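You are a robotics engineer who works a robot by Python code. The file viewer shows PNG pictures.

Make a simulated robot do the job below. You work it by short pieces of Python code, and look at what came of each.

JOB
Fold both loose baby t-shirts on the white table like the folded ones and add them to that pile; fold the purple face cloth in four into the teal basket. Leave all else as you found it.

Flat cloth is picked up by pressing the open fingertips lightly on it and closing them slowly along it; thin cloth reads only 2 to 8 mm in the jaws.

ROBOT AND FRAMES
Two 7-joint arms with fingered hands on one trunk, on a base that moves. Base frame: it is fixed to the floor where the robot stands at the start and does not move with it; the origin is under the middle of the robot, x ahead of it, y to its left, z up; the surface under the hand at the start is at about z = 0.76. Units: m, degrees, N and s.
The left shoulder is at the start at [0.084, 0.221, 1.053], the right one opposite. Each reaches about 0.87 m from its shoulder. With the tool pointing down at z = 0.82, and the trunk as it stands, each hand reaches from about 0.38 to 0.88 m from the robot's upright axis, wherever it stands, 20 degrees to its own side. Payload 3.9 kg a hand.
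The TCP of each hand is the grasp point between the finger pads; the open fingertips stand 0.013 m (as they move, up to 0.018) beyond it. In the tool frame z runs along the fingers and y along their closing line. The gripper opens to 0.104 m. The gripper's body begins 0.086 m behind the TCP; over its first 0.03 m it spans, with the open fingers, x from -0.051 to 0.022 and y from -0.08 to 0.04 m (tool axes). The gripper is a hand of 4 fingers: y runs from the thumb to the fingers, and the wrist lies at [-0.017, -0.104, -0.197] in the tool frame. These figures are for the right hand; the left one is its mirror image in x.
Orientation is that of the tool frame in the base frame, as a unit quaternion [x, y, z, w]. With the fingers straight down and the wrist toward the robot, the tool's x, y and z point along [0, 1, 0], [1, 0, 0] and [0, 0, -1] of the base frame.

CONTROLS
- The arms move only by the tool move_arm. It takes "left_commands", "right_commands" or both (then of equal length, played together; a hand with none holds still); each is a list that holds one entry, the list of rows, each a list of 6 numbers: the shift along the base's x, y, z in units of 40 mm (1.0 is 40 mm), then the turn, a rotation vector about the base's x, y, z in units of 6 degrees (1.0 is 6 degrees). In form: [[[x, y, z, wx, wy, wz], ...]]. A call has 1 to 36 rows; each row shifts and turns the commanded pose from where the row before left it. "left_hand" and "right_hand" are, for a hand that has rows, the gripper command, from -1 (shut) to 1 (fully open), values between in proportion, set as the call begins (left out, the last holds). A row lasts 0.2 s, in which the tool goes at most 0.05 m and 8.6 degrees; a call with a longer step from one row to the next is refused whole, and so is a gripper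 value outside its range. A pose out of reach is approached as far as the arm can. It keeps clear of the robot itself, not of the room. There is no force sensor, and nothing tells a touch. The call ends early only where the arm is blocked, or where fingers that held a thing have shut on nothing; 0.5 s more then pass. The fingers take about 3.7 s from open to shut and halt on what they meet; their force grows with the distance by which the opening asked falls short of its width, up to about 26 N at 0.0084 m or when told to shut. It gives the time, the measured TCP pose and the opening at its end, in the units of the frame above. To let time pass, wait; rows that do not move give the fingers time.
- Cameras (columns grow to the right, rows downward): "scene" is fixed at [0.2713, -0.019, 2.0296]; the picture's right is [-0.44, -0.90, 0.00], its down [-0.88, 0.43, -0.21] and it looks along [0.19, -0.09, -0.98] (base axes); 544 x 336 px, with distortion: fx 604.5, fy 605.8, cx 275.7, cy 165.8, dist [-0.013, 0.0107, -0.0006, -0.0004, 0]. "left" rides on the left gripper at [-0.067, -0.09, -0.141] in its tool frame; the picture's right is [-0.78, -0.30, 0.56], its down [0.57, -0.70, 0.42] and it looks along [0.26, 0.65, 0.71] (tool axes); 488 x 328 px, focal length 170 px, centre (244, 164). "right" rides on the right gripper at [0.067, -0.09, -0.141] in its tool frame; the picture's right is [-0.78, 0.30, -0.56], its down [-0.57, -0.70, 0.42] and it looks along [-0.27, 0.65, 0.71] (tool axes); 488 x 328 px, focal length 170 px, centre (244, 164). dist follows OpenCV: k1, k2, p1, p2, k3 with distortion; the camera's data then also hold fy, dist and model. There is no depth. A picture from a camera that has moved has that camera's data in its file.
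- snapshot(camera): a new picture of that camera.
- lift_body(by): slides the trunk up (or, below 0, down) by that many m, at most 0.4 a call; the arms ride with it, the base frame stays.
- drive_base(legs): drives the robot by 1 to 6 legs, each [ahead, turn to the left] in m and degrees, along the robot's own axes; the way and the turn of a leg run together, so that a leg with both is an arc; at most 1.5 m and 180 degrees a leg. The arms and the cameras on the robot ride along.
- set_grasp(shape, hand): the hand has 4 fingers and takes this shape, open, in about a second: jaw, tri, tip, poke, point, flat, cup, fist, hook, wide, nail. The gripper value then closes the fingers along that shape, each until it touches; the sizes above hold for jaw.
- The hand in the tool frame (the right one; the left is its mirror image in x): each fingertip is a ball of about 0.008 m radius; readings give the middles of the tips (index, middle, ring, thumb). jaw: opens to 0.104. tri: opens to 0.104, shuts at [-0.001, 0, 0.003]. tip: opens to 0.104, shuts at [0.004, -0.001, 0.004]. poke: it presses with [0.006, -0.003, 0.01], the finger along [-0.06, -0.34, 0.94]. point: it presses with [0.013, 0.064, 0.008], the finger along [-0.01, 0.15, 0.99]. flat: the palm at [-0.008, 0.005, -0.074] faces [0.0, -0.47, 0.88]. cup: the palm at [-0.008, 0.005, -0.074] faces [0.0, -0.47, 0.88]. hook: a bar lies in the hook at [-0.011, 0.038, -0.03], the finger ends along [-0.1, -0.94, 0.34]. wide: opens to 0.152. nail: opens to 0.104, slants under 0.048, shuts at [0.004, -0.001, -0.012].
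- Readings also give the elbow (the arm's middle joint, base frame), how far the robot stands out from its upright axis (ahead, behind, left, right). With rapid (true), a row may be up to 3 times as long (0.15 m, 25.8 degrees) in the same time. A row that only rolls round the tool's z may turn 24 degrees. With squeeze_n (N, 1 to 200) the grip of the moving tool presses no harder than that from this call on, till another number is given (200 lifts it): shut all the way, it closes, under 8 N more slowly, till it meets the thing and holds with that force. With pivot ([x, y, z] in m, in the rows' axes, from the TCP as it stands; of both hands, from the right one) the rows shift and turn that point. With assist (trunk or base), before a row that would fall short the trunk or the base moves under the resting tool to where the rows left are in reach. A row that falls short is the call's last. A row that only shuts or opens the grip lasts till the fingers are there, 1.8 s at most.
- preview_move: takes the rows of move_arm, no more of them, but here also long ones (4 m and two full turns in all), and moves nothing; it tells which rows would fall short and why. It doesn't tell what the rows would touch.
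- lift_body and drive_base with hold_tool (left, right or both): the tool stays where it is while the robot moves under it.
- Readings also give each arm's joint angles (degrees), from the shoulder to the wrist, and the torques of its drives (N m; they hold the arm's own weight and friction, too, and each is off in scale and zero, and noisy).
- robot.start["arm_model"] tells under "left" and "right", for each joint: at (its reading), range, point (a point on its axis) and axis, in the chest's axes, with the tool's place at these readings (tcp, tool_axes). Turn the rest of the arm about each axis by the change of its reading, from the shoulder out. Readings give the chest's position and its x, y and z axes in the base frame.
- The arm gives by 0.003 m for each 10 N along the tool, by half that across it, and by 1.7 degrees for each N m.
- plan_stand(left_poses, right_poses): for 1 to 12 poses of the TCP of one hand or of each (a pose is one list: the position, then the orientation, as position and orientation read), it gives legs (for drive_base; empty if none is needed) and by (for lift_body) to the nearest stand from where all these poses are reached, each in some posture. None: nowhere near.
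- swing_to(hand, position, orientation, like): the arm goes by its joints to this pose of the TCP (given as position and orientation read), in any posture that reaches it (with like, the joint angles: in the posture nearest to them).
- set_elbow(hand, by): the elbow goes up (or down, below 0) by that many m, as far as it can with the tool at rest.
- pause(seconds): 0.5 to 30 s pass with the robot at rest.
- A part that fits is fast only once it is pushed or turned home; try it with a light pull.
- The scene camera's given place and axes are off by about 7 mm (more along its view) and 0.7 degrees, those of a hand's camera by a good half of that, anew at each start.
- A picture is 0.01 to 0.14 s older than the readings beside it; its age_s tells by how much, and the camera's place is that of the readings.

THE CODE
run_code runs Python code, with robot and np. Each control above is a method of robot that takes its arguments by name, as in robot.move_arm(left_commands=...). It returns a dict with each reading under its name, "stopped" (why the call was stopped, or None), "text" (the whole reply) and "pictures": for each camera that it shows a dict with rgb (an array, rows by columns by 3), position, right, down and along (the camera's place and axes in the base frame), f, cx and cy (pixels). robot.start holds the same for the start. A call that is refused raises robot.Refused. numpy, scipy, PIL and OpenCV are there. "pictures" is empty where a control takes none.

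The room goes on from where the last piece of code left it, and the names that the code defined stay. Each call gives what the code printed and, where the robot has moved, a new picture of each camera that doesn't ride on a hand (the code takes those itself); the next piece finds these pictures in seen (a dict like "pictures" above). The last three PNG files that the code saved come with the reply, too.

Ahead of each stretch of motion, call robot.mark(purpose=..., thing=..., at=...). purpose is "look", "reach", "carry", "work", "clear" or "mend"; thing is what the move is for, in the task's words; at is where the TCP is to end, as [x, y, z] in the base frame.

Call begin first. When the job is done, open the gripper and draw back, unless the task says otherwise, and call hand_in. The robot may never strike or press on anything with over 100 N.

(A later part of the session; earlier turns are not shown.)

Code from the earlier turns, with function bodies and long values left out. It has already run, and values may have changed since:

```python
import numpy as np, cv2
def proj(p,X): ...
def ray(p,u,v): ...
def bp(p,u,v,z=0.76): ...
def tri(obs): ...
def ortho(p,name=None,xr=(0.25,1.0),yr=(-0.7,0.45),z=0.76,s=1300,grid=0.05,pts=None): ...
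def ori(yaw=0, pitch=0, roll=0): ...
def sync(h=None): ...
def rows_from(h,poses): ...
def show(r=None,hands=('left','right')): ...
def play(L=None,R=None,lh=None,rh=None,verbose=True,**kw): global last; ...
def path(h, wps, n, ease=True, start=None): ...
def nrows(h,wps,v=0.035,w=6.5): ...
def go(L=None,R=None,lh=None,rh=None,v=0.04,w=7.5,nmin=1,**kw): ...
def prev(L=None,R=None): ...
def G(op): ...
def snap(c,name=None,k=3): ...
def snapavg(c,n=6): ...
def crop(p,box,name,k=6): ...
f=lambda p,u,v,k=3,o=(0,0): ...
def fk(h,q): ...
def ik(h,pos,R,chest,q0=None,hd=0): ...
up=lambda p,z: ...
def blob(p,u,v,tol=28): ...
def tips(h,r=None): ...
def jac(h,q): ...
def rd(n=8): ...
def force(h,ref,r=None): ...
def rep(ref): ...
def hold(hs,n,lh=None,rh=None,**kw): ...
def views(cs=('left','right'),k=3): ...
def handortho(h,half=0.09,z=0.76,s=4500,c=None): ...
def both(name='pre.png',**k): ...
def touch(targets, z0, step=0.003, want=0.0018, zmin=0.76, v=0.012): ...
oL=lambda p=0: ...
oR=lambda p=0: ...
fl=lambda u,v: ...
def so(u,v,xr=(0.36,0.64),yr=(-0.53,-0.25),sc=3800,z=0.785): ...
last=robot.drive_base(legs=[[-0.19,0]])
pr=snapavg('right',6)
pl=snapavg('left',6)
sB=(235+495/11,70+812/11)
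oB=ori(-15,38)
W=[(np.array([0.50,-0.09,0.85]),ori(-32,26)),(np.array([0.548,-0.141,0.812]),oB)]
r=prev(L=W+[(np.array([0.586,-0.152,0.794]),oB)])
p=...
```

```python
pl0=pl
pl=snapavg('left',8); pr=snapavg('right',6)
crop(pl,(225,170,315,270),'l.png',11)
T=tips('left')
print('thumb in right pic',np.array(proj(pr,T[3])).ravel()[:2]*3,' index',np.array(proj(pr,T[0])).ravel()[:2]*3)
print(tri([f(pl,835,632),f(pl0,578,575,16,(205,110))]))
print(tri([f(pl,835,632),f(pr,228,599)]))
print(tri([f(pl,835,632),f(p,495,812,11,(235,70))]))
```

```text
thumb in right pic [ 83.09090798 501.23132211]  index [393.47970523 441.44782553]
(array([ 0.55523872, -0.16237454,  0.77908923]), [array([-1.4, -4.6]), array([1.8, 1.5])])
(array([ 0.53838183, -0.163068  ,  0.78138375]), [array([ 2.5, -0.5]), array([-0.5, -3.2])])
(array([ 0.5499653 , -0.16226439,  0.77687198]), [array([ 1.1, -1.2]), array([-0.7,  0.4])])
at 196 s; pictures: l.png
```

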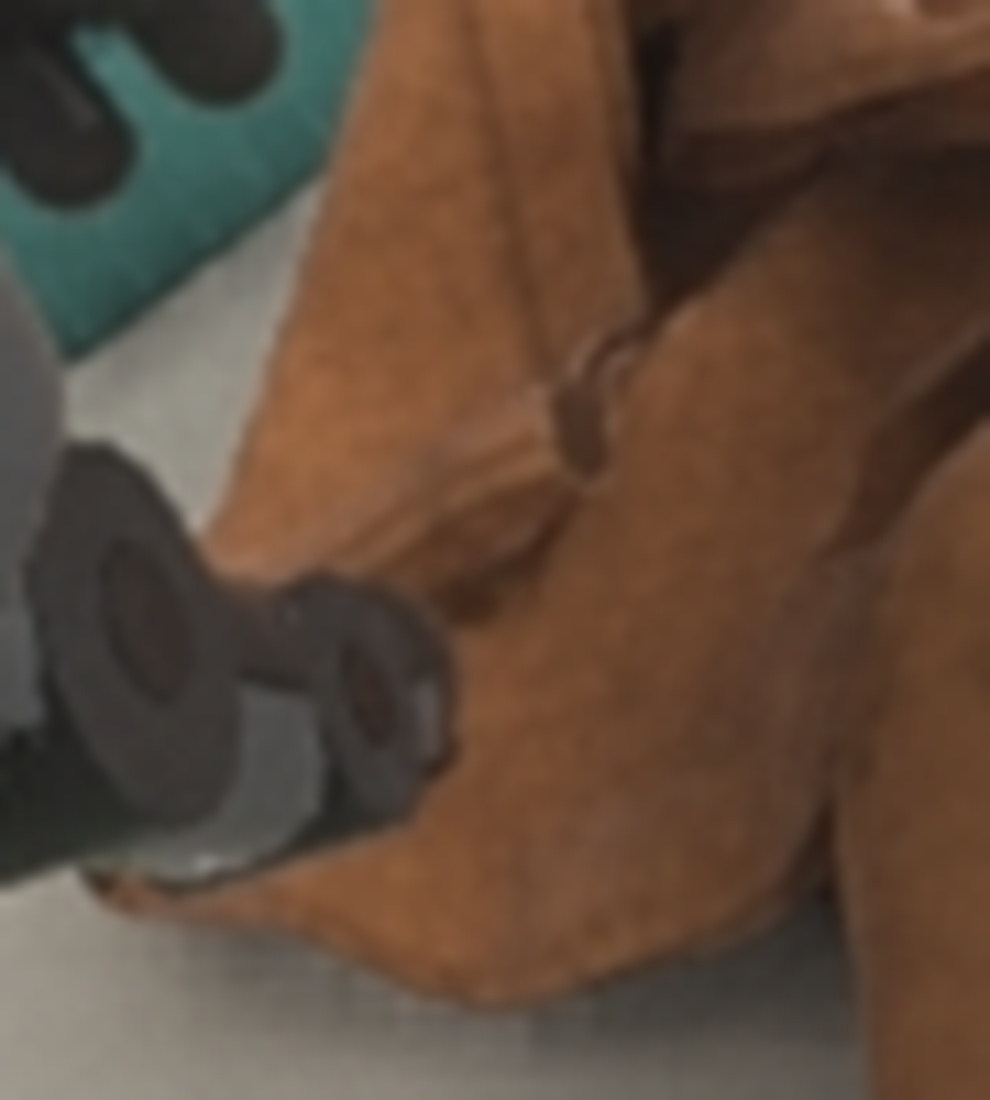

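```python
go(L=[(np.array([0.559,-0.145,0.7955]),oB),(np.array([0.571,-0.1485,0.794]),oB),(np.array([0.585,-0.152,0.794]),oB)],v=0.012)
print(tips('left'))
pl=snapavg('left',6); pr=snapavg('right',4)
crop(pl,(205,150,315,270),'l.png',9)
crop(pr,(20,100,260,260),'r.png',6)
```

```text
t 197.7 stopped None
  left [ 0.5844 -0.1523  0.7941] err mm [-0.6 -0.3  0.1] deg [ 0.1  0.  -0.1] open 0.0491 q [46.6, -1.3, -57.6, 30.9, -62.4, -30.7, 118.1] tq [16.62, -2.06, 2.59, 3.69, -0.35, -0.5, -0.02] elb [0.1651, 0.143, 1.0062]
[[ 0.6095088  -0.1695518   0.81041759]
 [ 0.61531291 -0.14905688  0.81139751]
 [ 0.61827319 -0.12841733  0.81464496]
 [ 0.56005466 -0.14571145  0.77164058]]
at 198 s; pictures: scene, l.png, r.png
```

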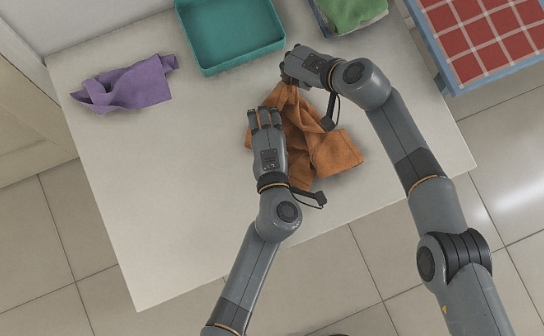

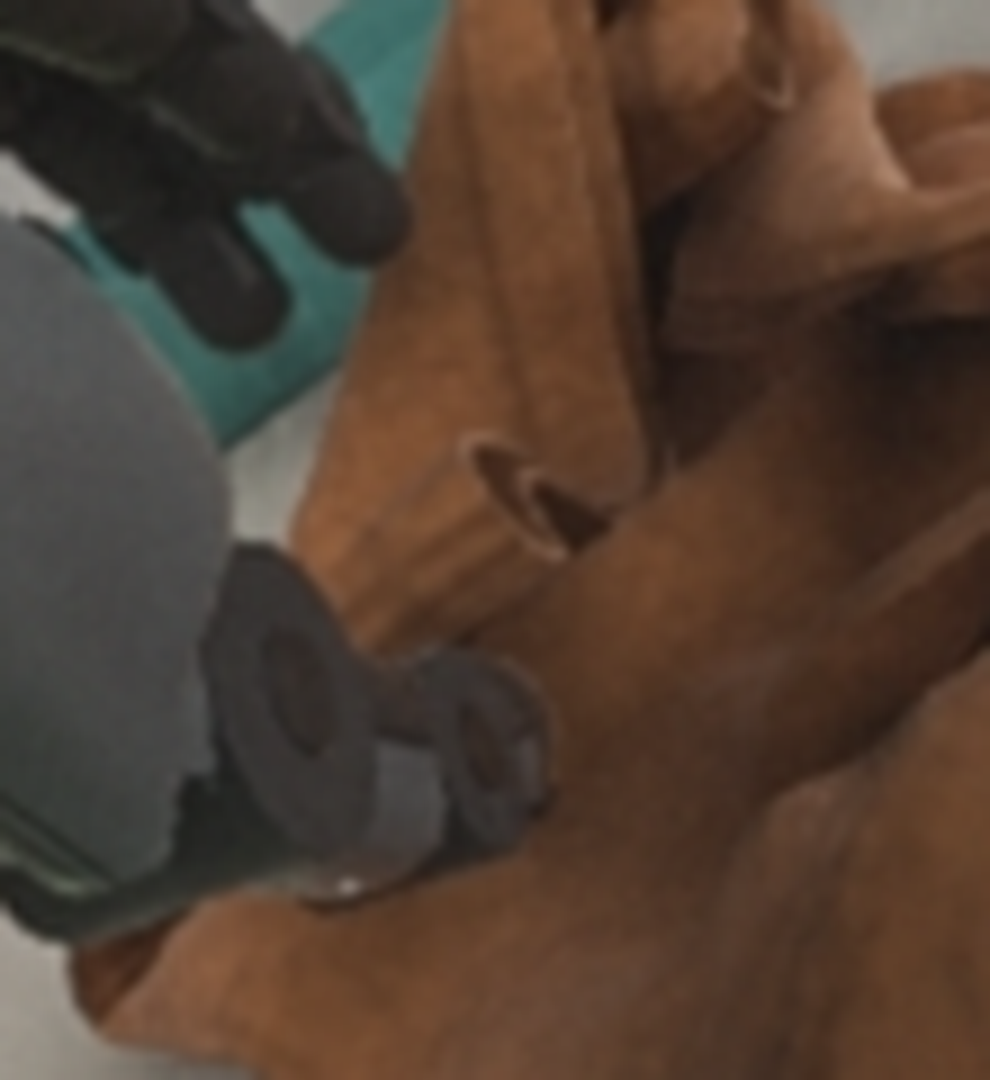

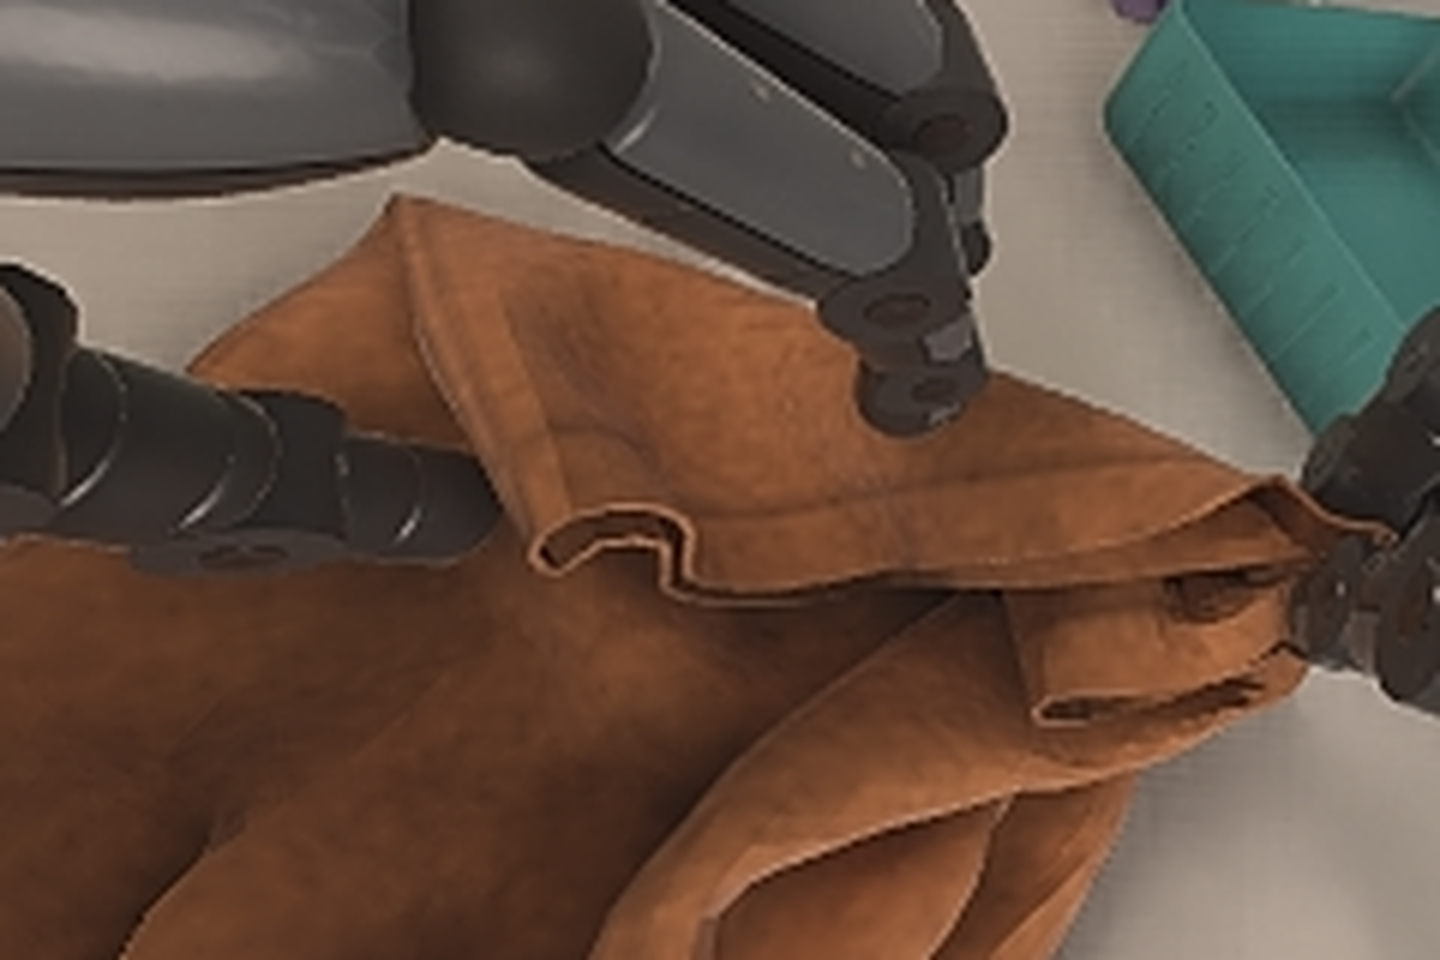

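```python
Lp=path('left',[(np.array([0.588,-0.153,0.7865]),oB)],9,ease=False)
play(L=Lp,lh=-1)
print(tips('left'))
pl=snapavg('left',6); pr=snapavg('right',4)
crop(pl,(205,150,315,270),'l.png',9)
crop(pr,(20,100,260,260),'r.png',6)
```

```text
t 205.8 stopped None
  left [ 0.5869 -0.1528  0.7875] err mm [-1.1  0.2  1. ] deg [ 0.  -0.1 -0. ] open 0.0 q [49.9, -1.0, -66.8, 27.6, -57.1, -31.8, 124.1] tq [16.45, -1.58, 2.66, 2.66, -0.21, -0.56, -0.04] elb [0.1731, 0.1389, 1.015]
[[ 0.58960193 -0.16077213  0.78493782]
 [ 0.59478661 -0.14352692  0.78524134]
 [ 0.59516258 -0.12519793  0.78663656]
 [ 0.58120155 -0.14981295  0.77736022]]
at 206 s; pictures: scene, l.png, r.png
```

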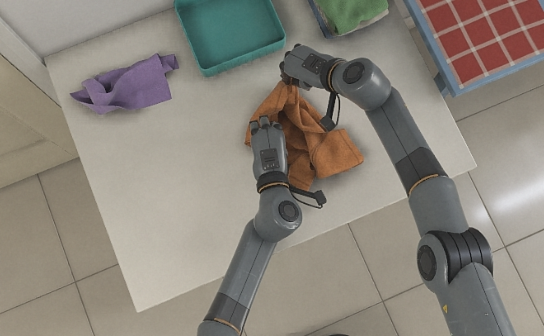

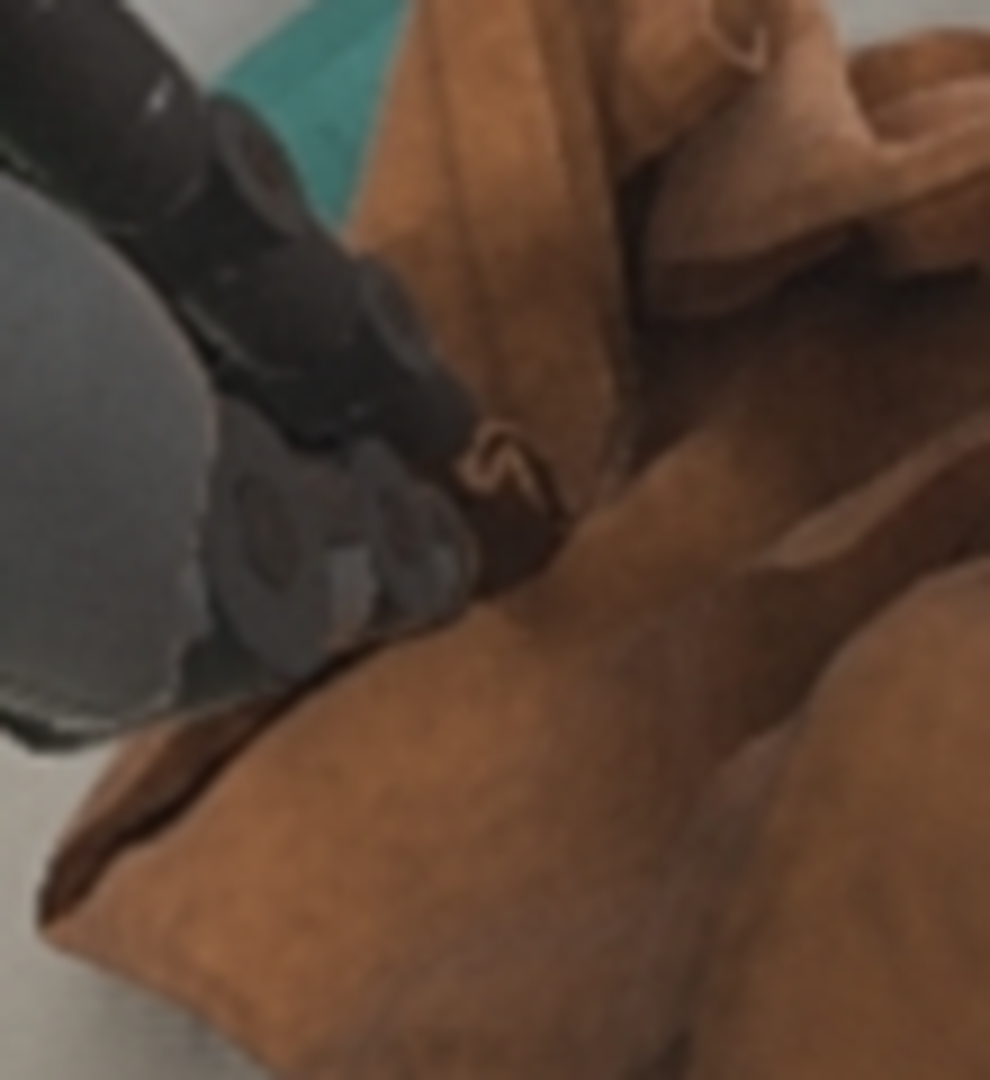

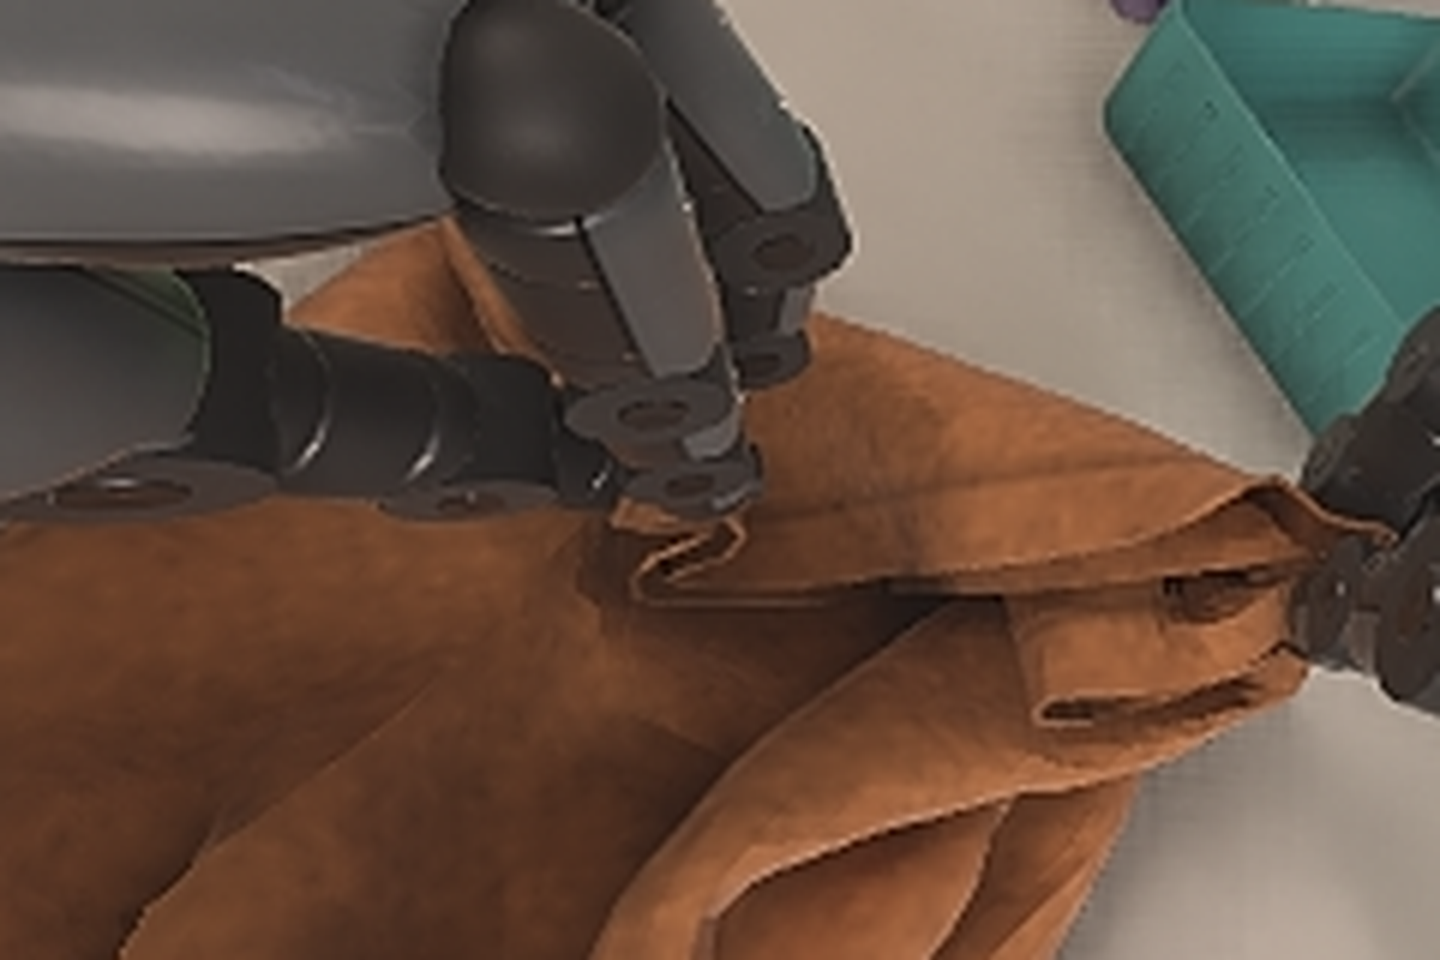

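```python
WL=[(np.array([0.578,-0.140,0.82]),ori(-16,32,-6)),(np.array([0.56,-0.085,0.90]),ori(-18,18,-20))]
WR=[(np.array([0.635,-0.24,0.845]),ori(27,10,3)),(np.array([0.575,-0.222,0.90]),ori(22,12,11))]
WL2=[(np.array([0.48,-0.02,1.04]),ori(-18,12,-24)),(np.array([0.40,0.05,1.15]),ori(-18,12,-24))]
WR2=[(np.array([0.48,-0.16,1.04]),ori(20,12,11)),(np.array([0.39,-0.09,1.15]),ori(20,12,11))]
r=prev(L=WL+WL2,R=WR+WR2)
r=prev(L=WL,R=WR)
if 'every row is in reach' in r['text']:
    robot.mark(purpose='work',thing='orange baby t-shirt',at=[0.56,-0.085,0.90])
    go(L=WL,R=WR,v=0.025)
    views(['left','right'])
    p=snapavg('scene',4)
    ortho(p,'o.png',xr=(0.38,0.72),yr=(-0.36,0.0),z=0.88,s=3000)
```

```text
every row is in reach
left fingertips at the last pose, as now bent (base frame): [[0.399, 0.042, 1.151], [0.405, 0.056, 1.143], [0.407, 0.075, 1.138], [0.389, 0.052, 1.144]]
right fingertips at the last pose, as now bent (base frame): [[0.393, -0.081, 1.148], [0.391, -0.1, 1.145], [0.399, -0.117, 1.145], [0.383, -0.093, 1.147]]
every row is in reach
left fingertips at the last pose, as now bent (base frame): [[0.56, -0.093, 0.9], [0.566, -0.078, 0.894], [0.568, -0.06, 0.89], [0.55, -0.083, 0.893]]
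right fingertips at the last pose, as now bent (base frame): [[0.578, -0.212, 0.898], [0.577, -0.232, 0.895], [0.585, -0.248, 0.895], [0.569, -0.226, 0.897]]
t 209.0 stopped None
  left [ 0.5586 -0.0851  0.9012] err mm [-1.4 -0.1  1.2] deg [-0.  -0.3  0.2] open 0.0 q [44.6, 27.3, -54.4, 83.4, 14.8, -41.0, 69.0] tq [16.56, 2.04, 6.73, 3.31, -1.11, 0.59, -0.07] elb [0.1887, 0.2841, 1.026]
  right [ 0.5739 -0.2217  0.9005] err mm [-1.1  0.3  0.5] deg [ 0.2 -0.2  0.1] open 0.0 q [82.7, 55.3, -115.6, 71.2, 11.1, 10.9, 107.4] tq [20.06, 6.22, 10.81, -3.92, 0.55, -0.04, 0.03] elb [0.1569, -0.4011, 1.22]
at 210 s; pictures: scene, left.png, right.png, o.png
```

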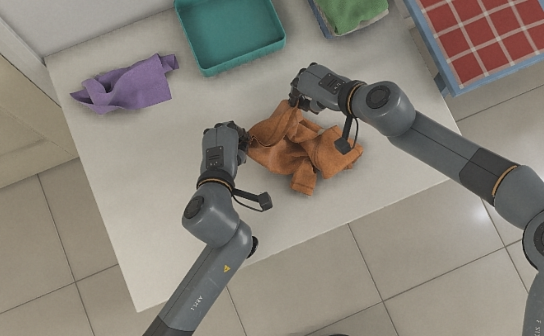

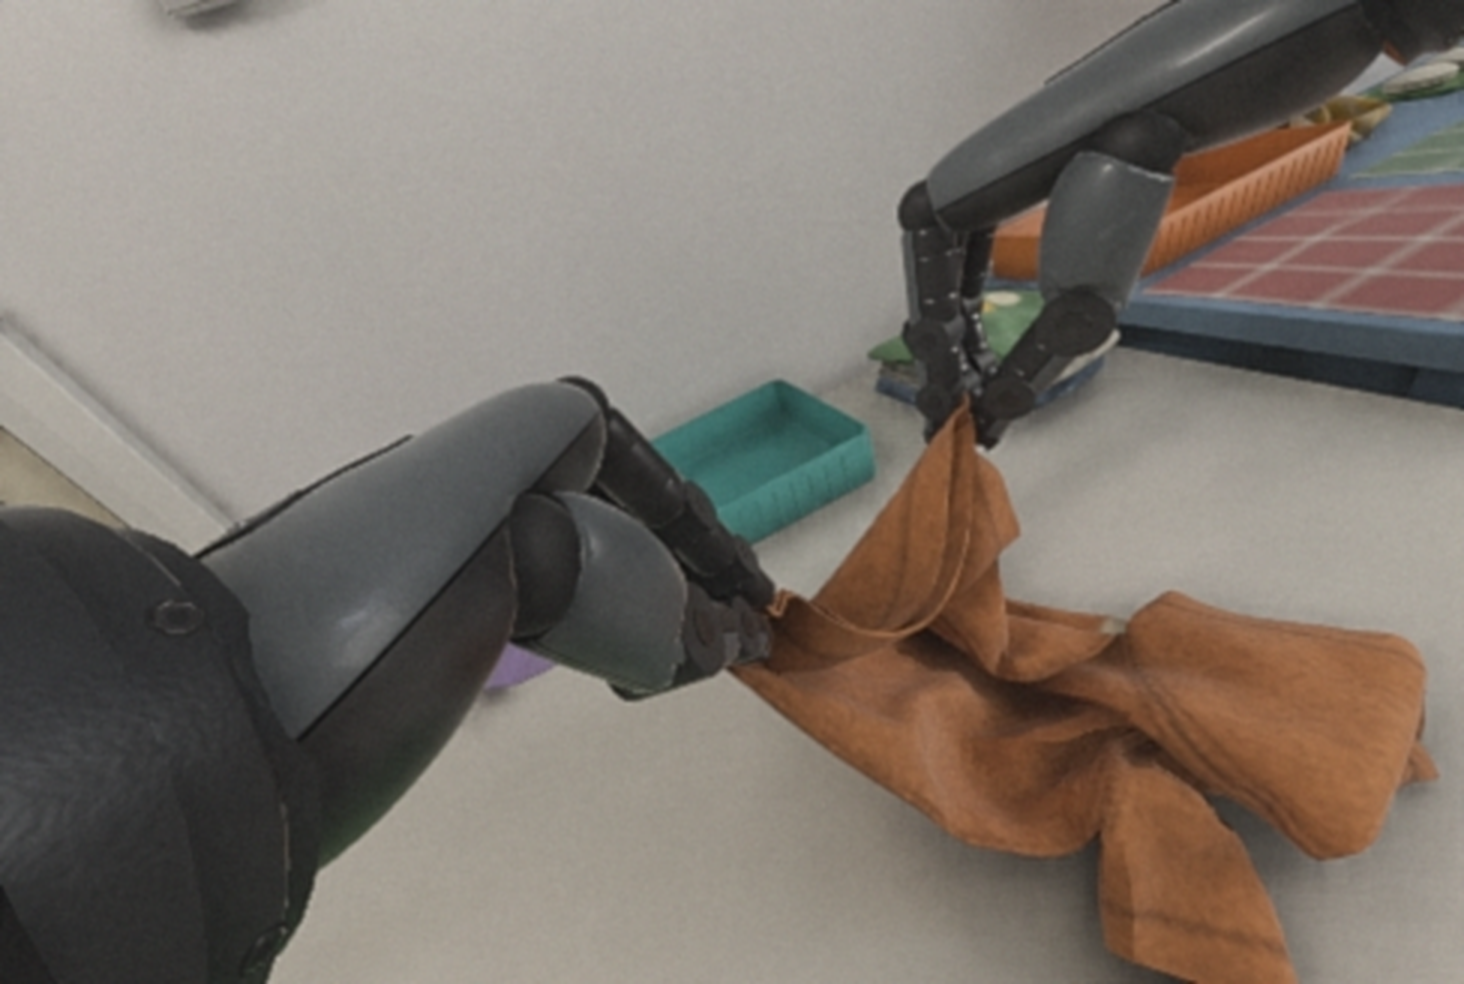

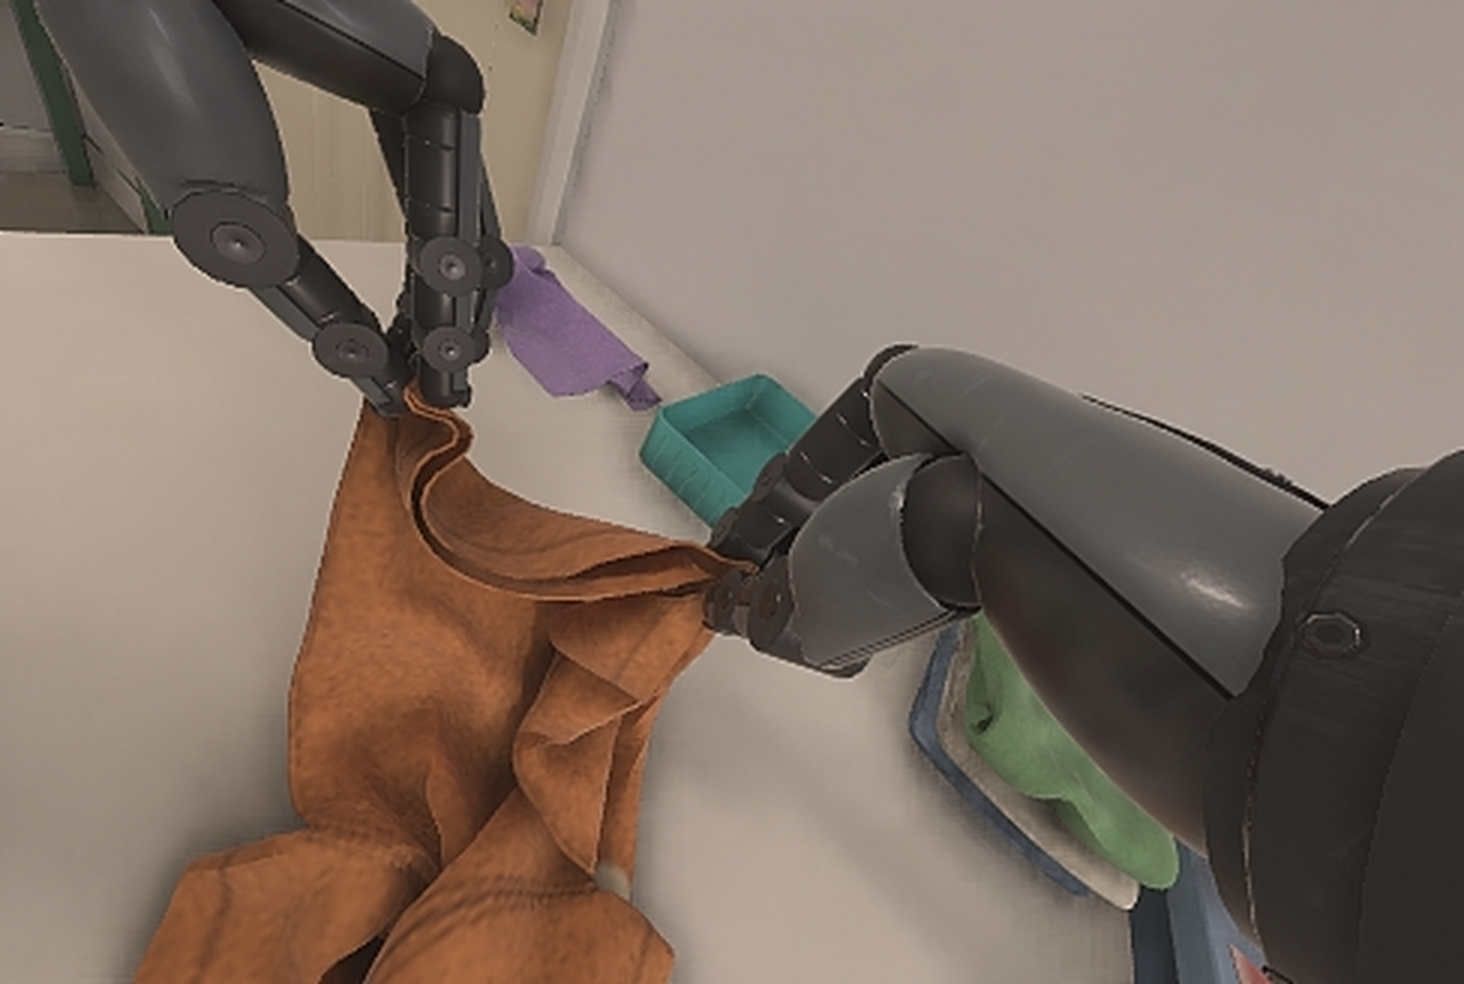

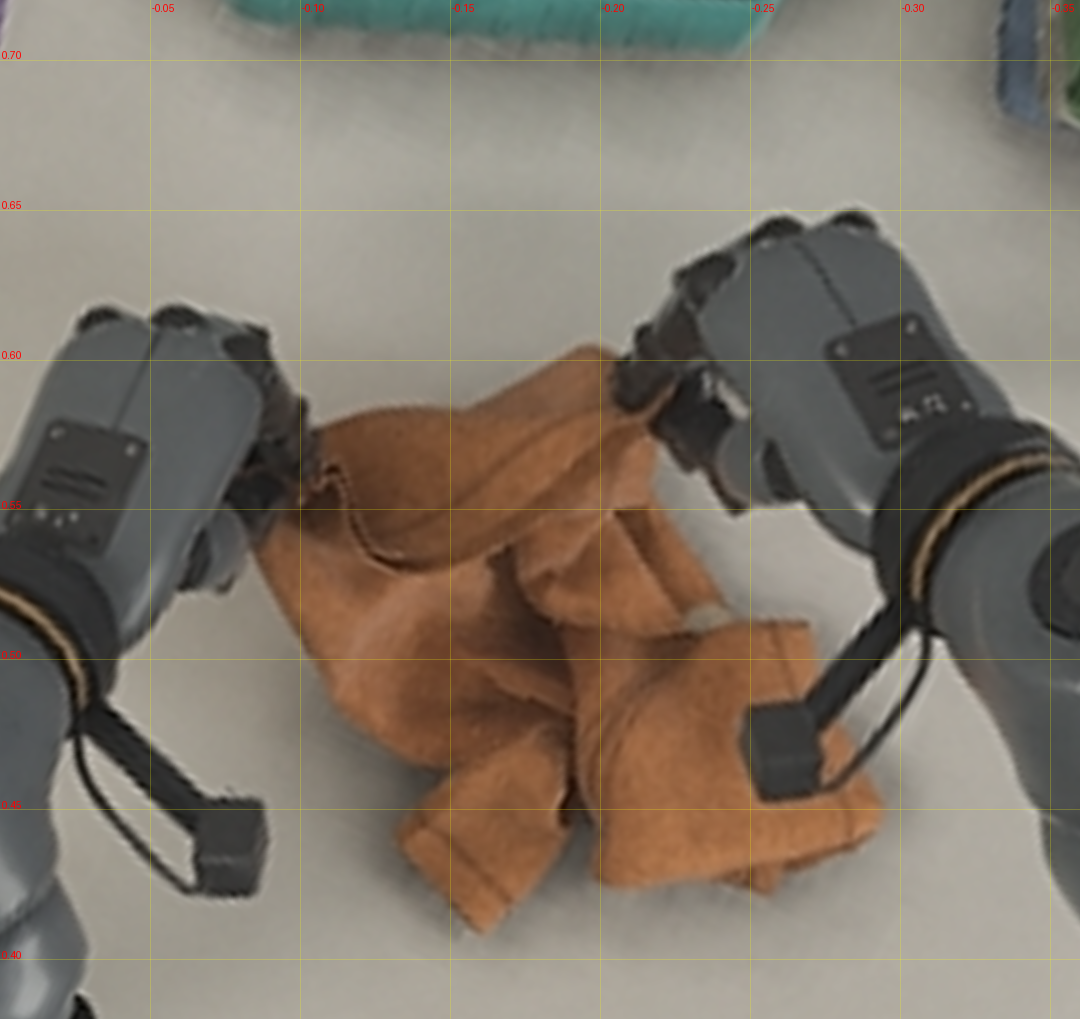

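```python
WL2=[(np.array([0.495,-0.025,1.03]),ori(-18,12,-24)),(np.array([0.385,0.062,1.16]),ori(-18,10,-24))]
WR2=[(np.array([0.495,-0.195,1.03]),ori(18,12,11)),(np.array([0.376,-0.114,1.16]),ori(14,10,8))]
r=prev(L=WL2,R=WR2)
if 'every row is in reach' in r['text']:
    robot.mark(purpose='work',thing='orange baby t-shirt',at=[0.385,0.062,1.16])
    go(L=WL2,R=WR2,v=0.035)
    views(['left','right'])
    p=snapavg('scene',4)
    crop(p,(140,130,380,330),'s.png',5)
```

```text
every row is in reach
left fingertips at the last pose, as now bent (base frame): [[0.384, 0.053, 1.161], [0.39, 0.068, 1.153], [0.392, 0.086, 1.148], [0.374, 0.064, 1.155]]
right fingertips at the last pose, as now bent (base frame): [[0.38, -0.105, 1.158], [0.376, -0.124, 1.156], [0.382, -0.142, 1.156], [0.369, -0.117, 1.157]]
t 213.1 stopped None
  left [0.3839 0.0613 1.1609] err mm [-1.1 -0.7  0.9] deg [-0.3 -0.1 -0.3] open 0.0 q [39.7, 70.4, -18.5, 138.1, 67.1, -69.4, 67.6] tq [11.48, 7.3, 7.21, -1.3, -1.18, 0.56, -0.09] elb [0.125, 0.46, 1.154]
  right [ 0.3746 -0.114   1.1602] err mm [-1.4 -0.   0.2] deg [0.1 0.2 0.1] open 0.0 q [143.7, 82.1, -129.9, 137.1, 73.4, -34.7, 76.6] tq [11.71, -0.77, 10.41, -5.84, -1.3, 0.32, -0.01] elb [0.0061, -0.4281, 1.408]
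at 215 s; pictures: scene, left.png, right.png, s.png
```

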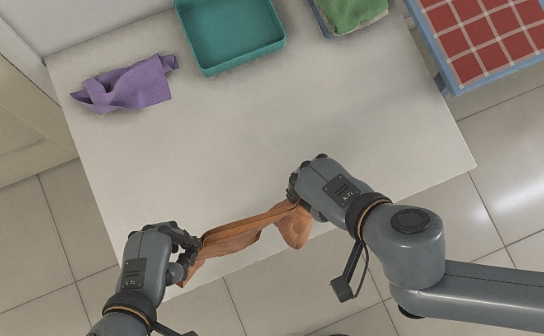

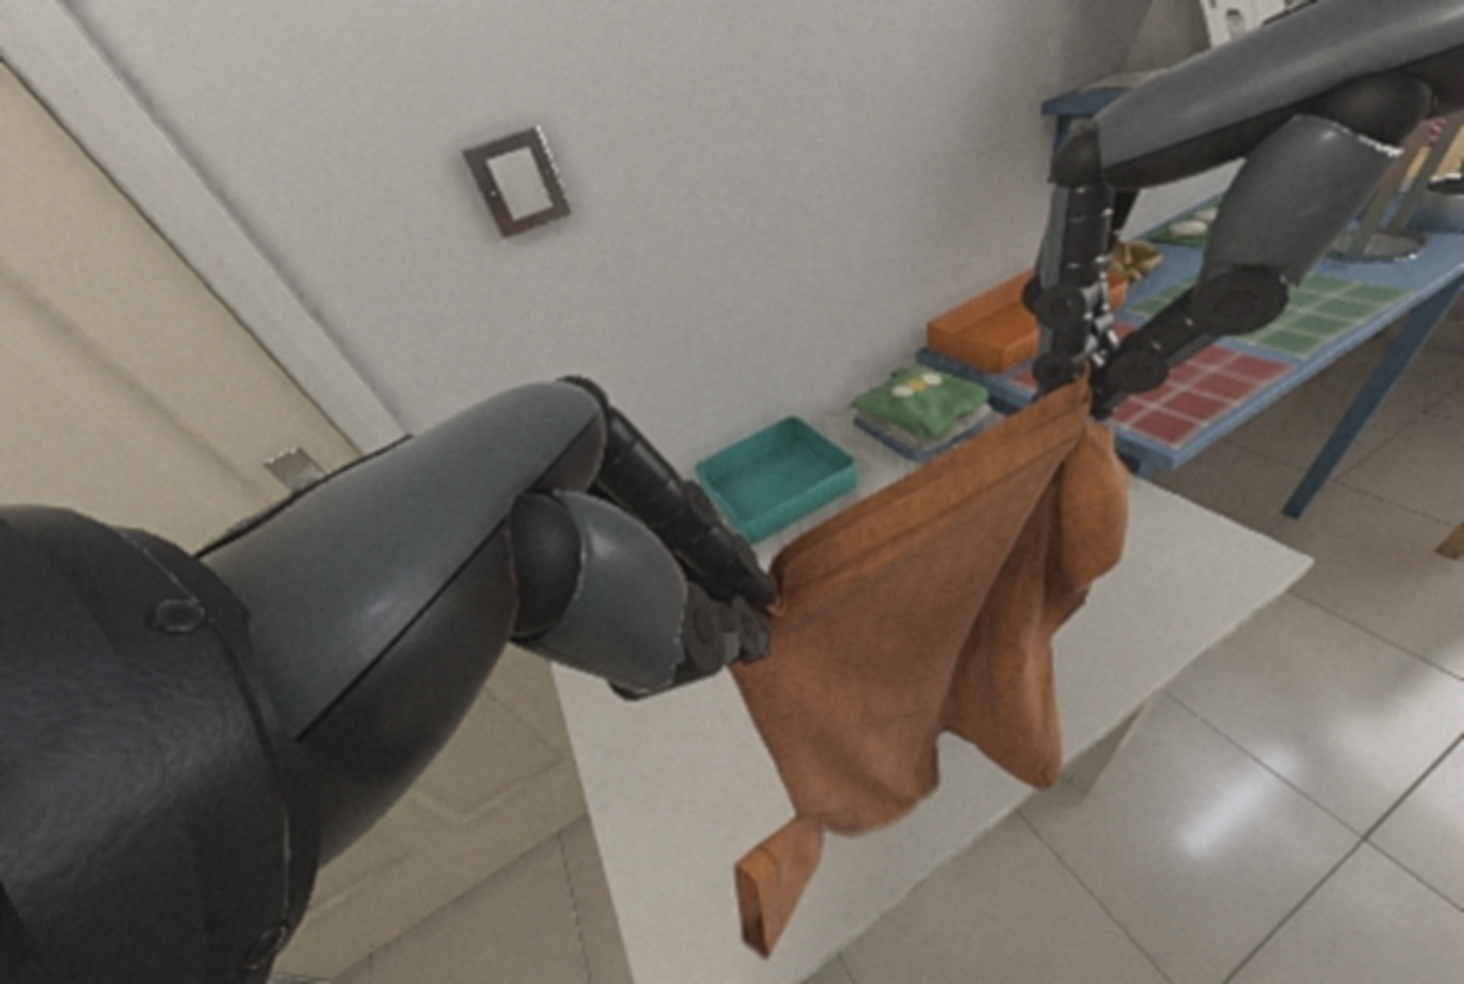

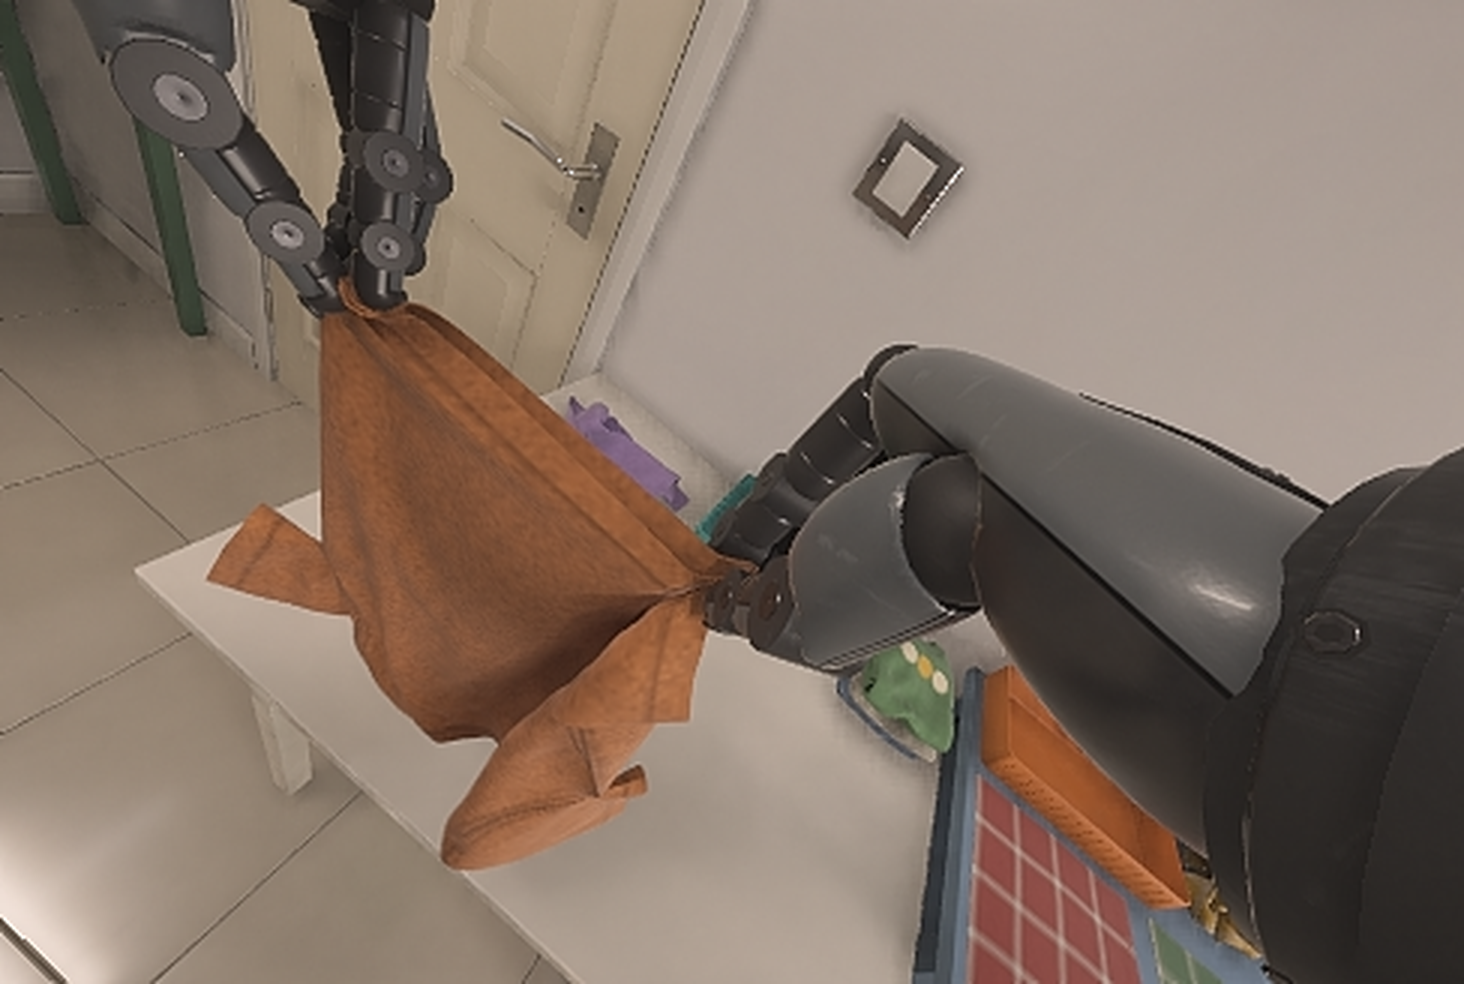

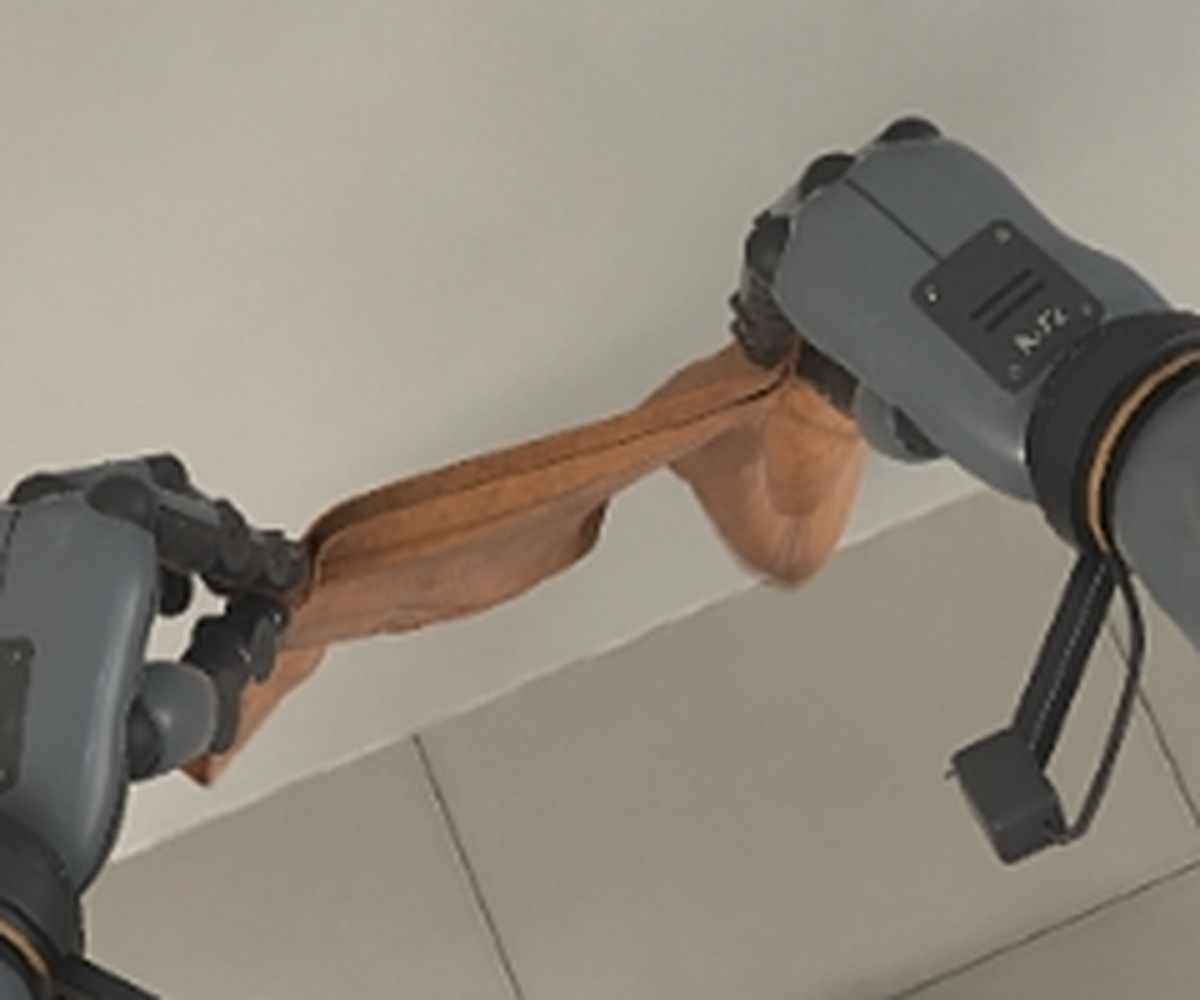

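```python
print(last['robot x, y, heading'],last['chest position'])
def lay(x,z,pit,yl=0.112,d=0.178,rl=-22,yawl=-18):
    return (np.array([x+0.004,yl,z]),ori(yawl,pit,rl)),(np.array([x-0.004,yl-d,z]),ori(14,pit,8))
S=[lay(0.372,1.115,8,yl=0.105),lay(0.378,1.075,8),lay(0.435,1.048,8),lay(0.525,0.985,10),lay(0.608,0.895,16,rl=-18),lay(0.668,0.818,24,rl=-12),lay(0.690,0.790,28,rl=-8)]
r=prev(L=[s[0] for s in S],R=[s[1] for s in S])
print(r['text'])
```

```text
[-0.1368, 0.0083, -5.4] [-0.1373, 0.0088, 1.198]
right hand would fall short: row 7 (row 7: the arm is stretched; short by 0.028 m and 3.0 degrees; the last pose is in reach with the trunk moved by -0.05 m; with assist the robot looks for a place from which the rows are in reach)
left fingertips at the last pose, as now bent (base frame): [[0.694, 0.104, 0.789], [0.701, 0.12, 0.786], [0.703, 0.139, 0.786], [0.686, 0.115, 0.782]]
right fingertips at the last pose, as now bent (base frame): [[0.691, -0.057, 0.79], [0.687, -0.076, 0.785], [0.692, -0.094, 0.786], [0.68, -0.068, 0.785]]
right hand would fall short: row 7 (row 7: the arm is stretched; short by 0.028 m and 3.0 degrees; the last pose is in reach with the trunk moved by -0.05 m; with assist the robot looks for a place from which the rows are in reach)
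left fingertips at the last pose, as now bent (base frame): [[0.694, 0.104, 0.789], [0.701, 0.12, 0.786], [0.703, 0.139, 0.786], [0.686, 0.115, 0.782]]
right fingertips at the last pose, as now bent (base frame): [[0.691, -0.057, 0.79], [0.687, -0.076, 0.785], [0.692, -0.094, 0.786], [0.68, -0.068, 0.785]]
at 216 s; pictures: scene
```

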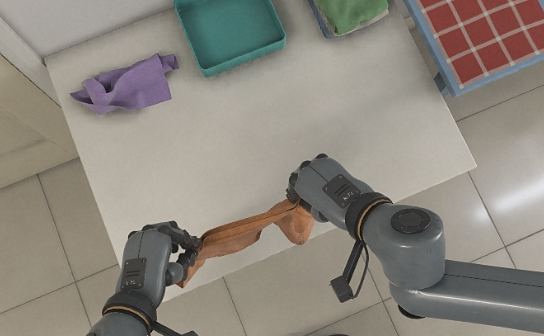

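```python
robot.mark(purpose='work',thing='orange baby t-shirt',at=[0.69,0.112,0.79])
s0=lay(0.374,1.15,8)
go(L=[s0[0]],R=[s0[1]],v=0.02)
last=robot.lift_body(by=-0.065); sync(); show()
S=[lay(0.435,1.046,8),lay(0.525,0.985,10),lay(0.608,0.895,16,rl=-18),lay(0.668,0.818,24,rl=-12),lay(0.690,0.790,28,rl=-8)]
r=prev(L=[s[0] for s in S],R=[s[1] for s in S])
views(['left','right'])
```

```text
t 217.7 stopped None
  left [0.3771 0.1105 1.1509] err mm [-0.9 -1.5  0.9] deg [-0.2 -0.1  0.2] open 0.0 q [28.5, 76.2, -6.7, 138.7, 75.3, -68.1, 59.7] tq [10.19, 8.05, 6.78, -1.78, -1.25, 0.57, -0.1] elb [0.0852, 0.4831, 1.1588]
  right [ 0.3692 -0.0659  1.1503] err mm [-0.8  0.1  0.3] deg [ 0.2 -0.2  0. ] open 0.0 q [138.7, 74.4, -122.3, 136.2, 71.5, -37.3, 85.2] tq [12.27, 1.12, 9.51, -5.86, -1.45, 0.32, 0.0] elb [0.0389, -0.404, 1.417]
t 219.1 stopped None
  left [0.3772 0.1115 1.0868] err mm [0. 0. 0.] deg [0. 0. 0.] open 0.0 q [28.6, 76.6, -6.6, 138.7, 75.5, -67.9, 59.7] tq [9.49, 7.76, 6.99, -1.49, -1.3, 0.71, -0.16] elb [0.0841, 0.4839, 1.0961]
  right [ 0.3695 -0.0659  1.0857] err mm [0. 0. 0.] deg [0. 0. 0.] open 0.0 q [139.2, 74.2, -122.9, 136.1, 71.5, -36.9, 85.3] tq [11.47, 0.23, 9.22, -5.8, -1.45, 0.28, 0.03] elb [0.038, -0.4029, 1.3541]
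every row is in reach
left fingertips at the last pose, as now bent (base frame): [[0.695, 0.104, 0.788], [0.702, 0.12, 0.785], [0.703, 0.139, 0.785], [0.687, 0.115, 0.78]]
right fingertips at the last pose, as now bent (base frame): [[0.691, -0.057, 0.789], [0.688, -0.076, 0.785], [0.692, -0.094, 0.786], [0.681, -0.069, 0.784]]
at 220 s; pictures: scene, left.png, right.png
```

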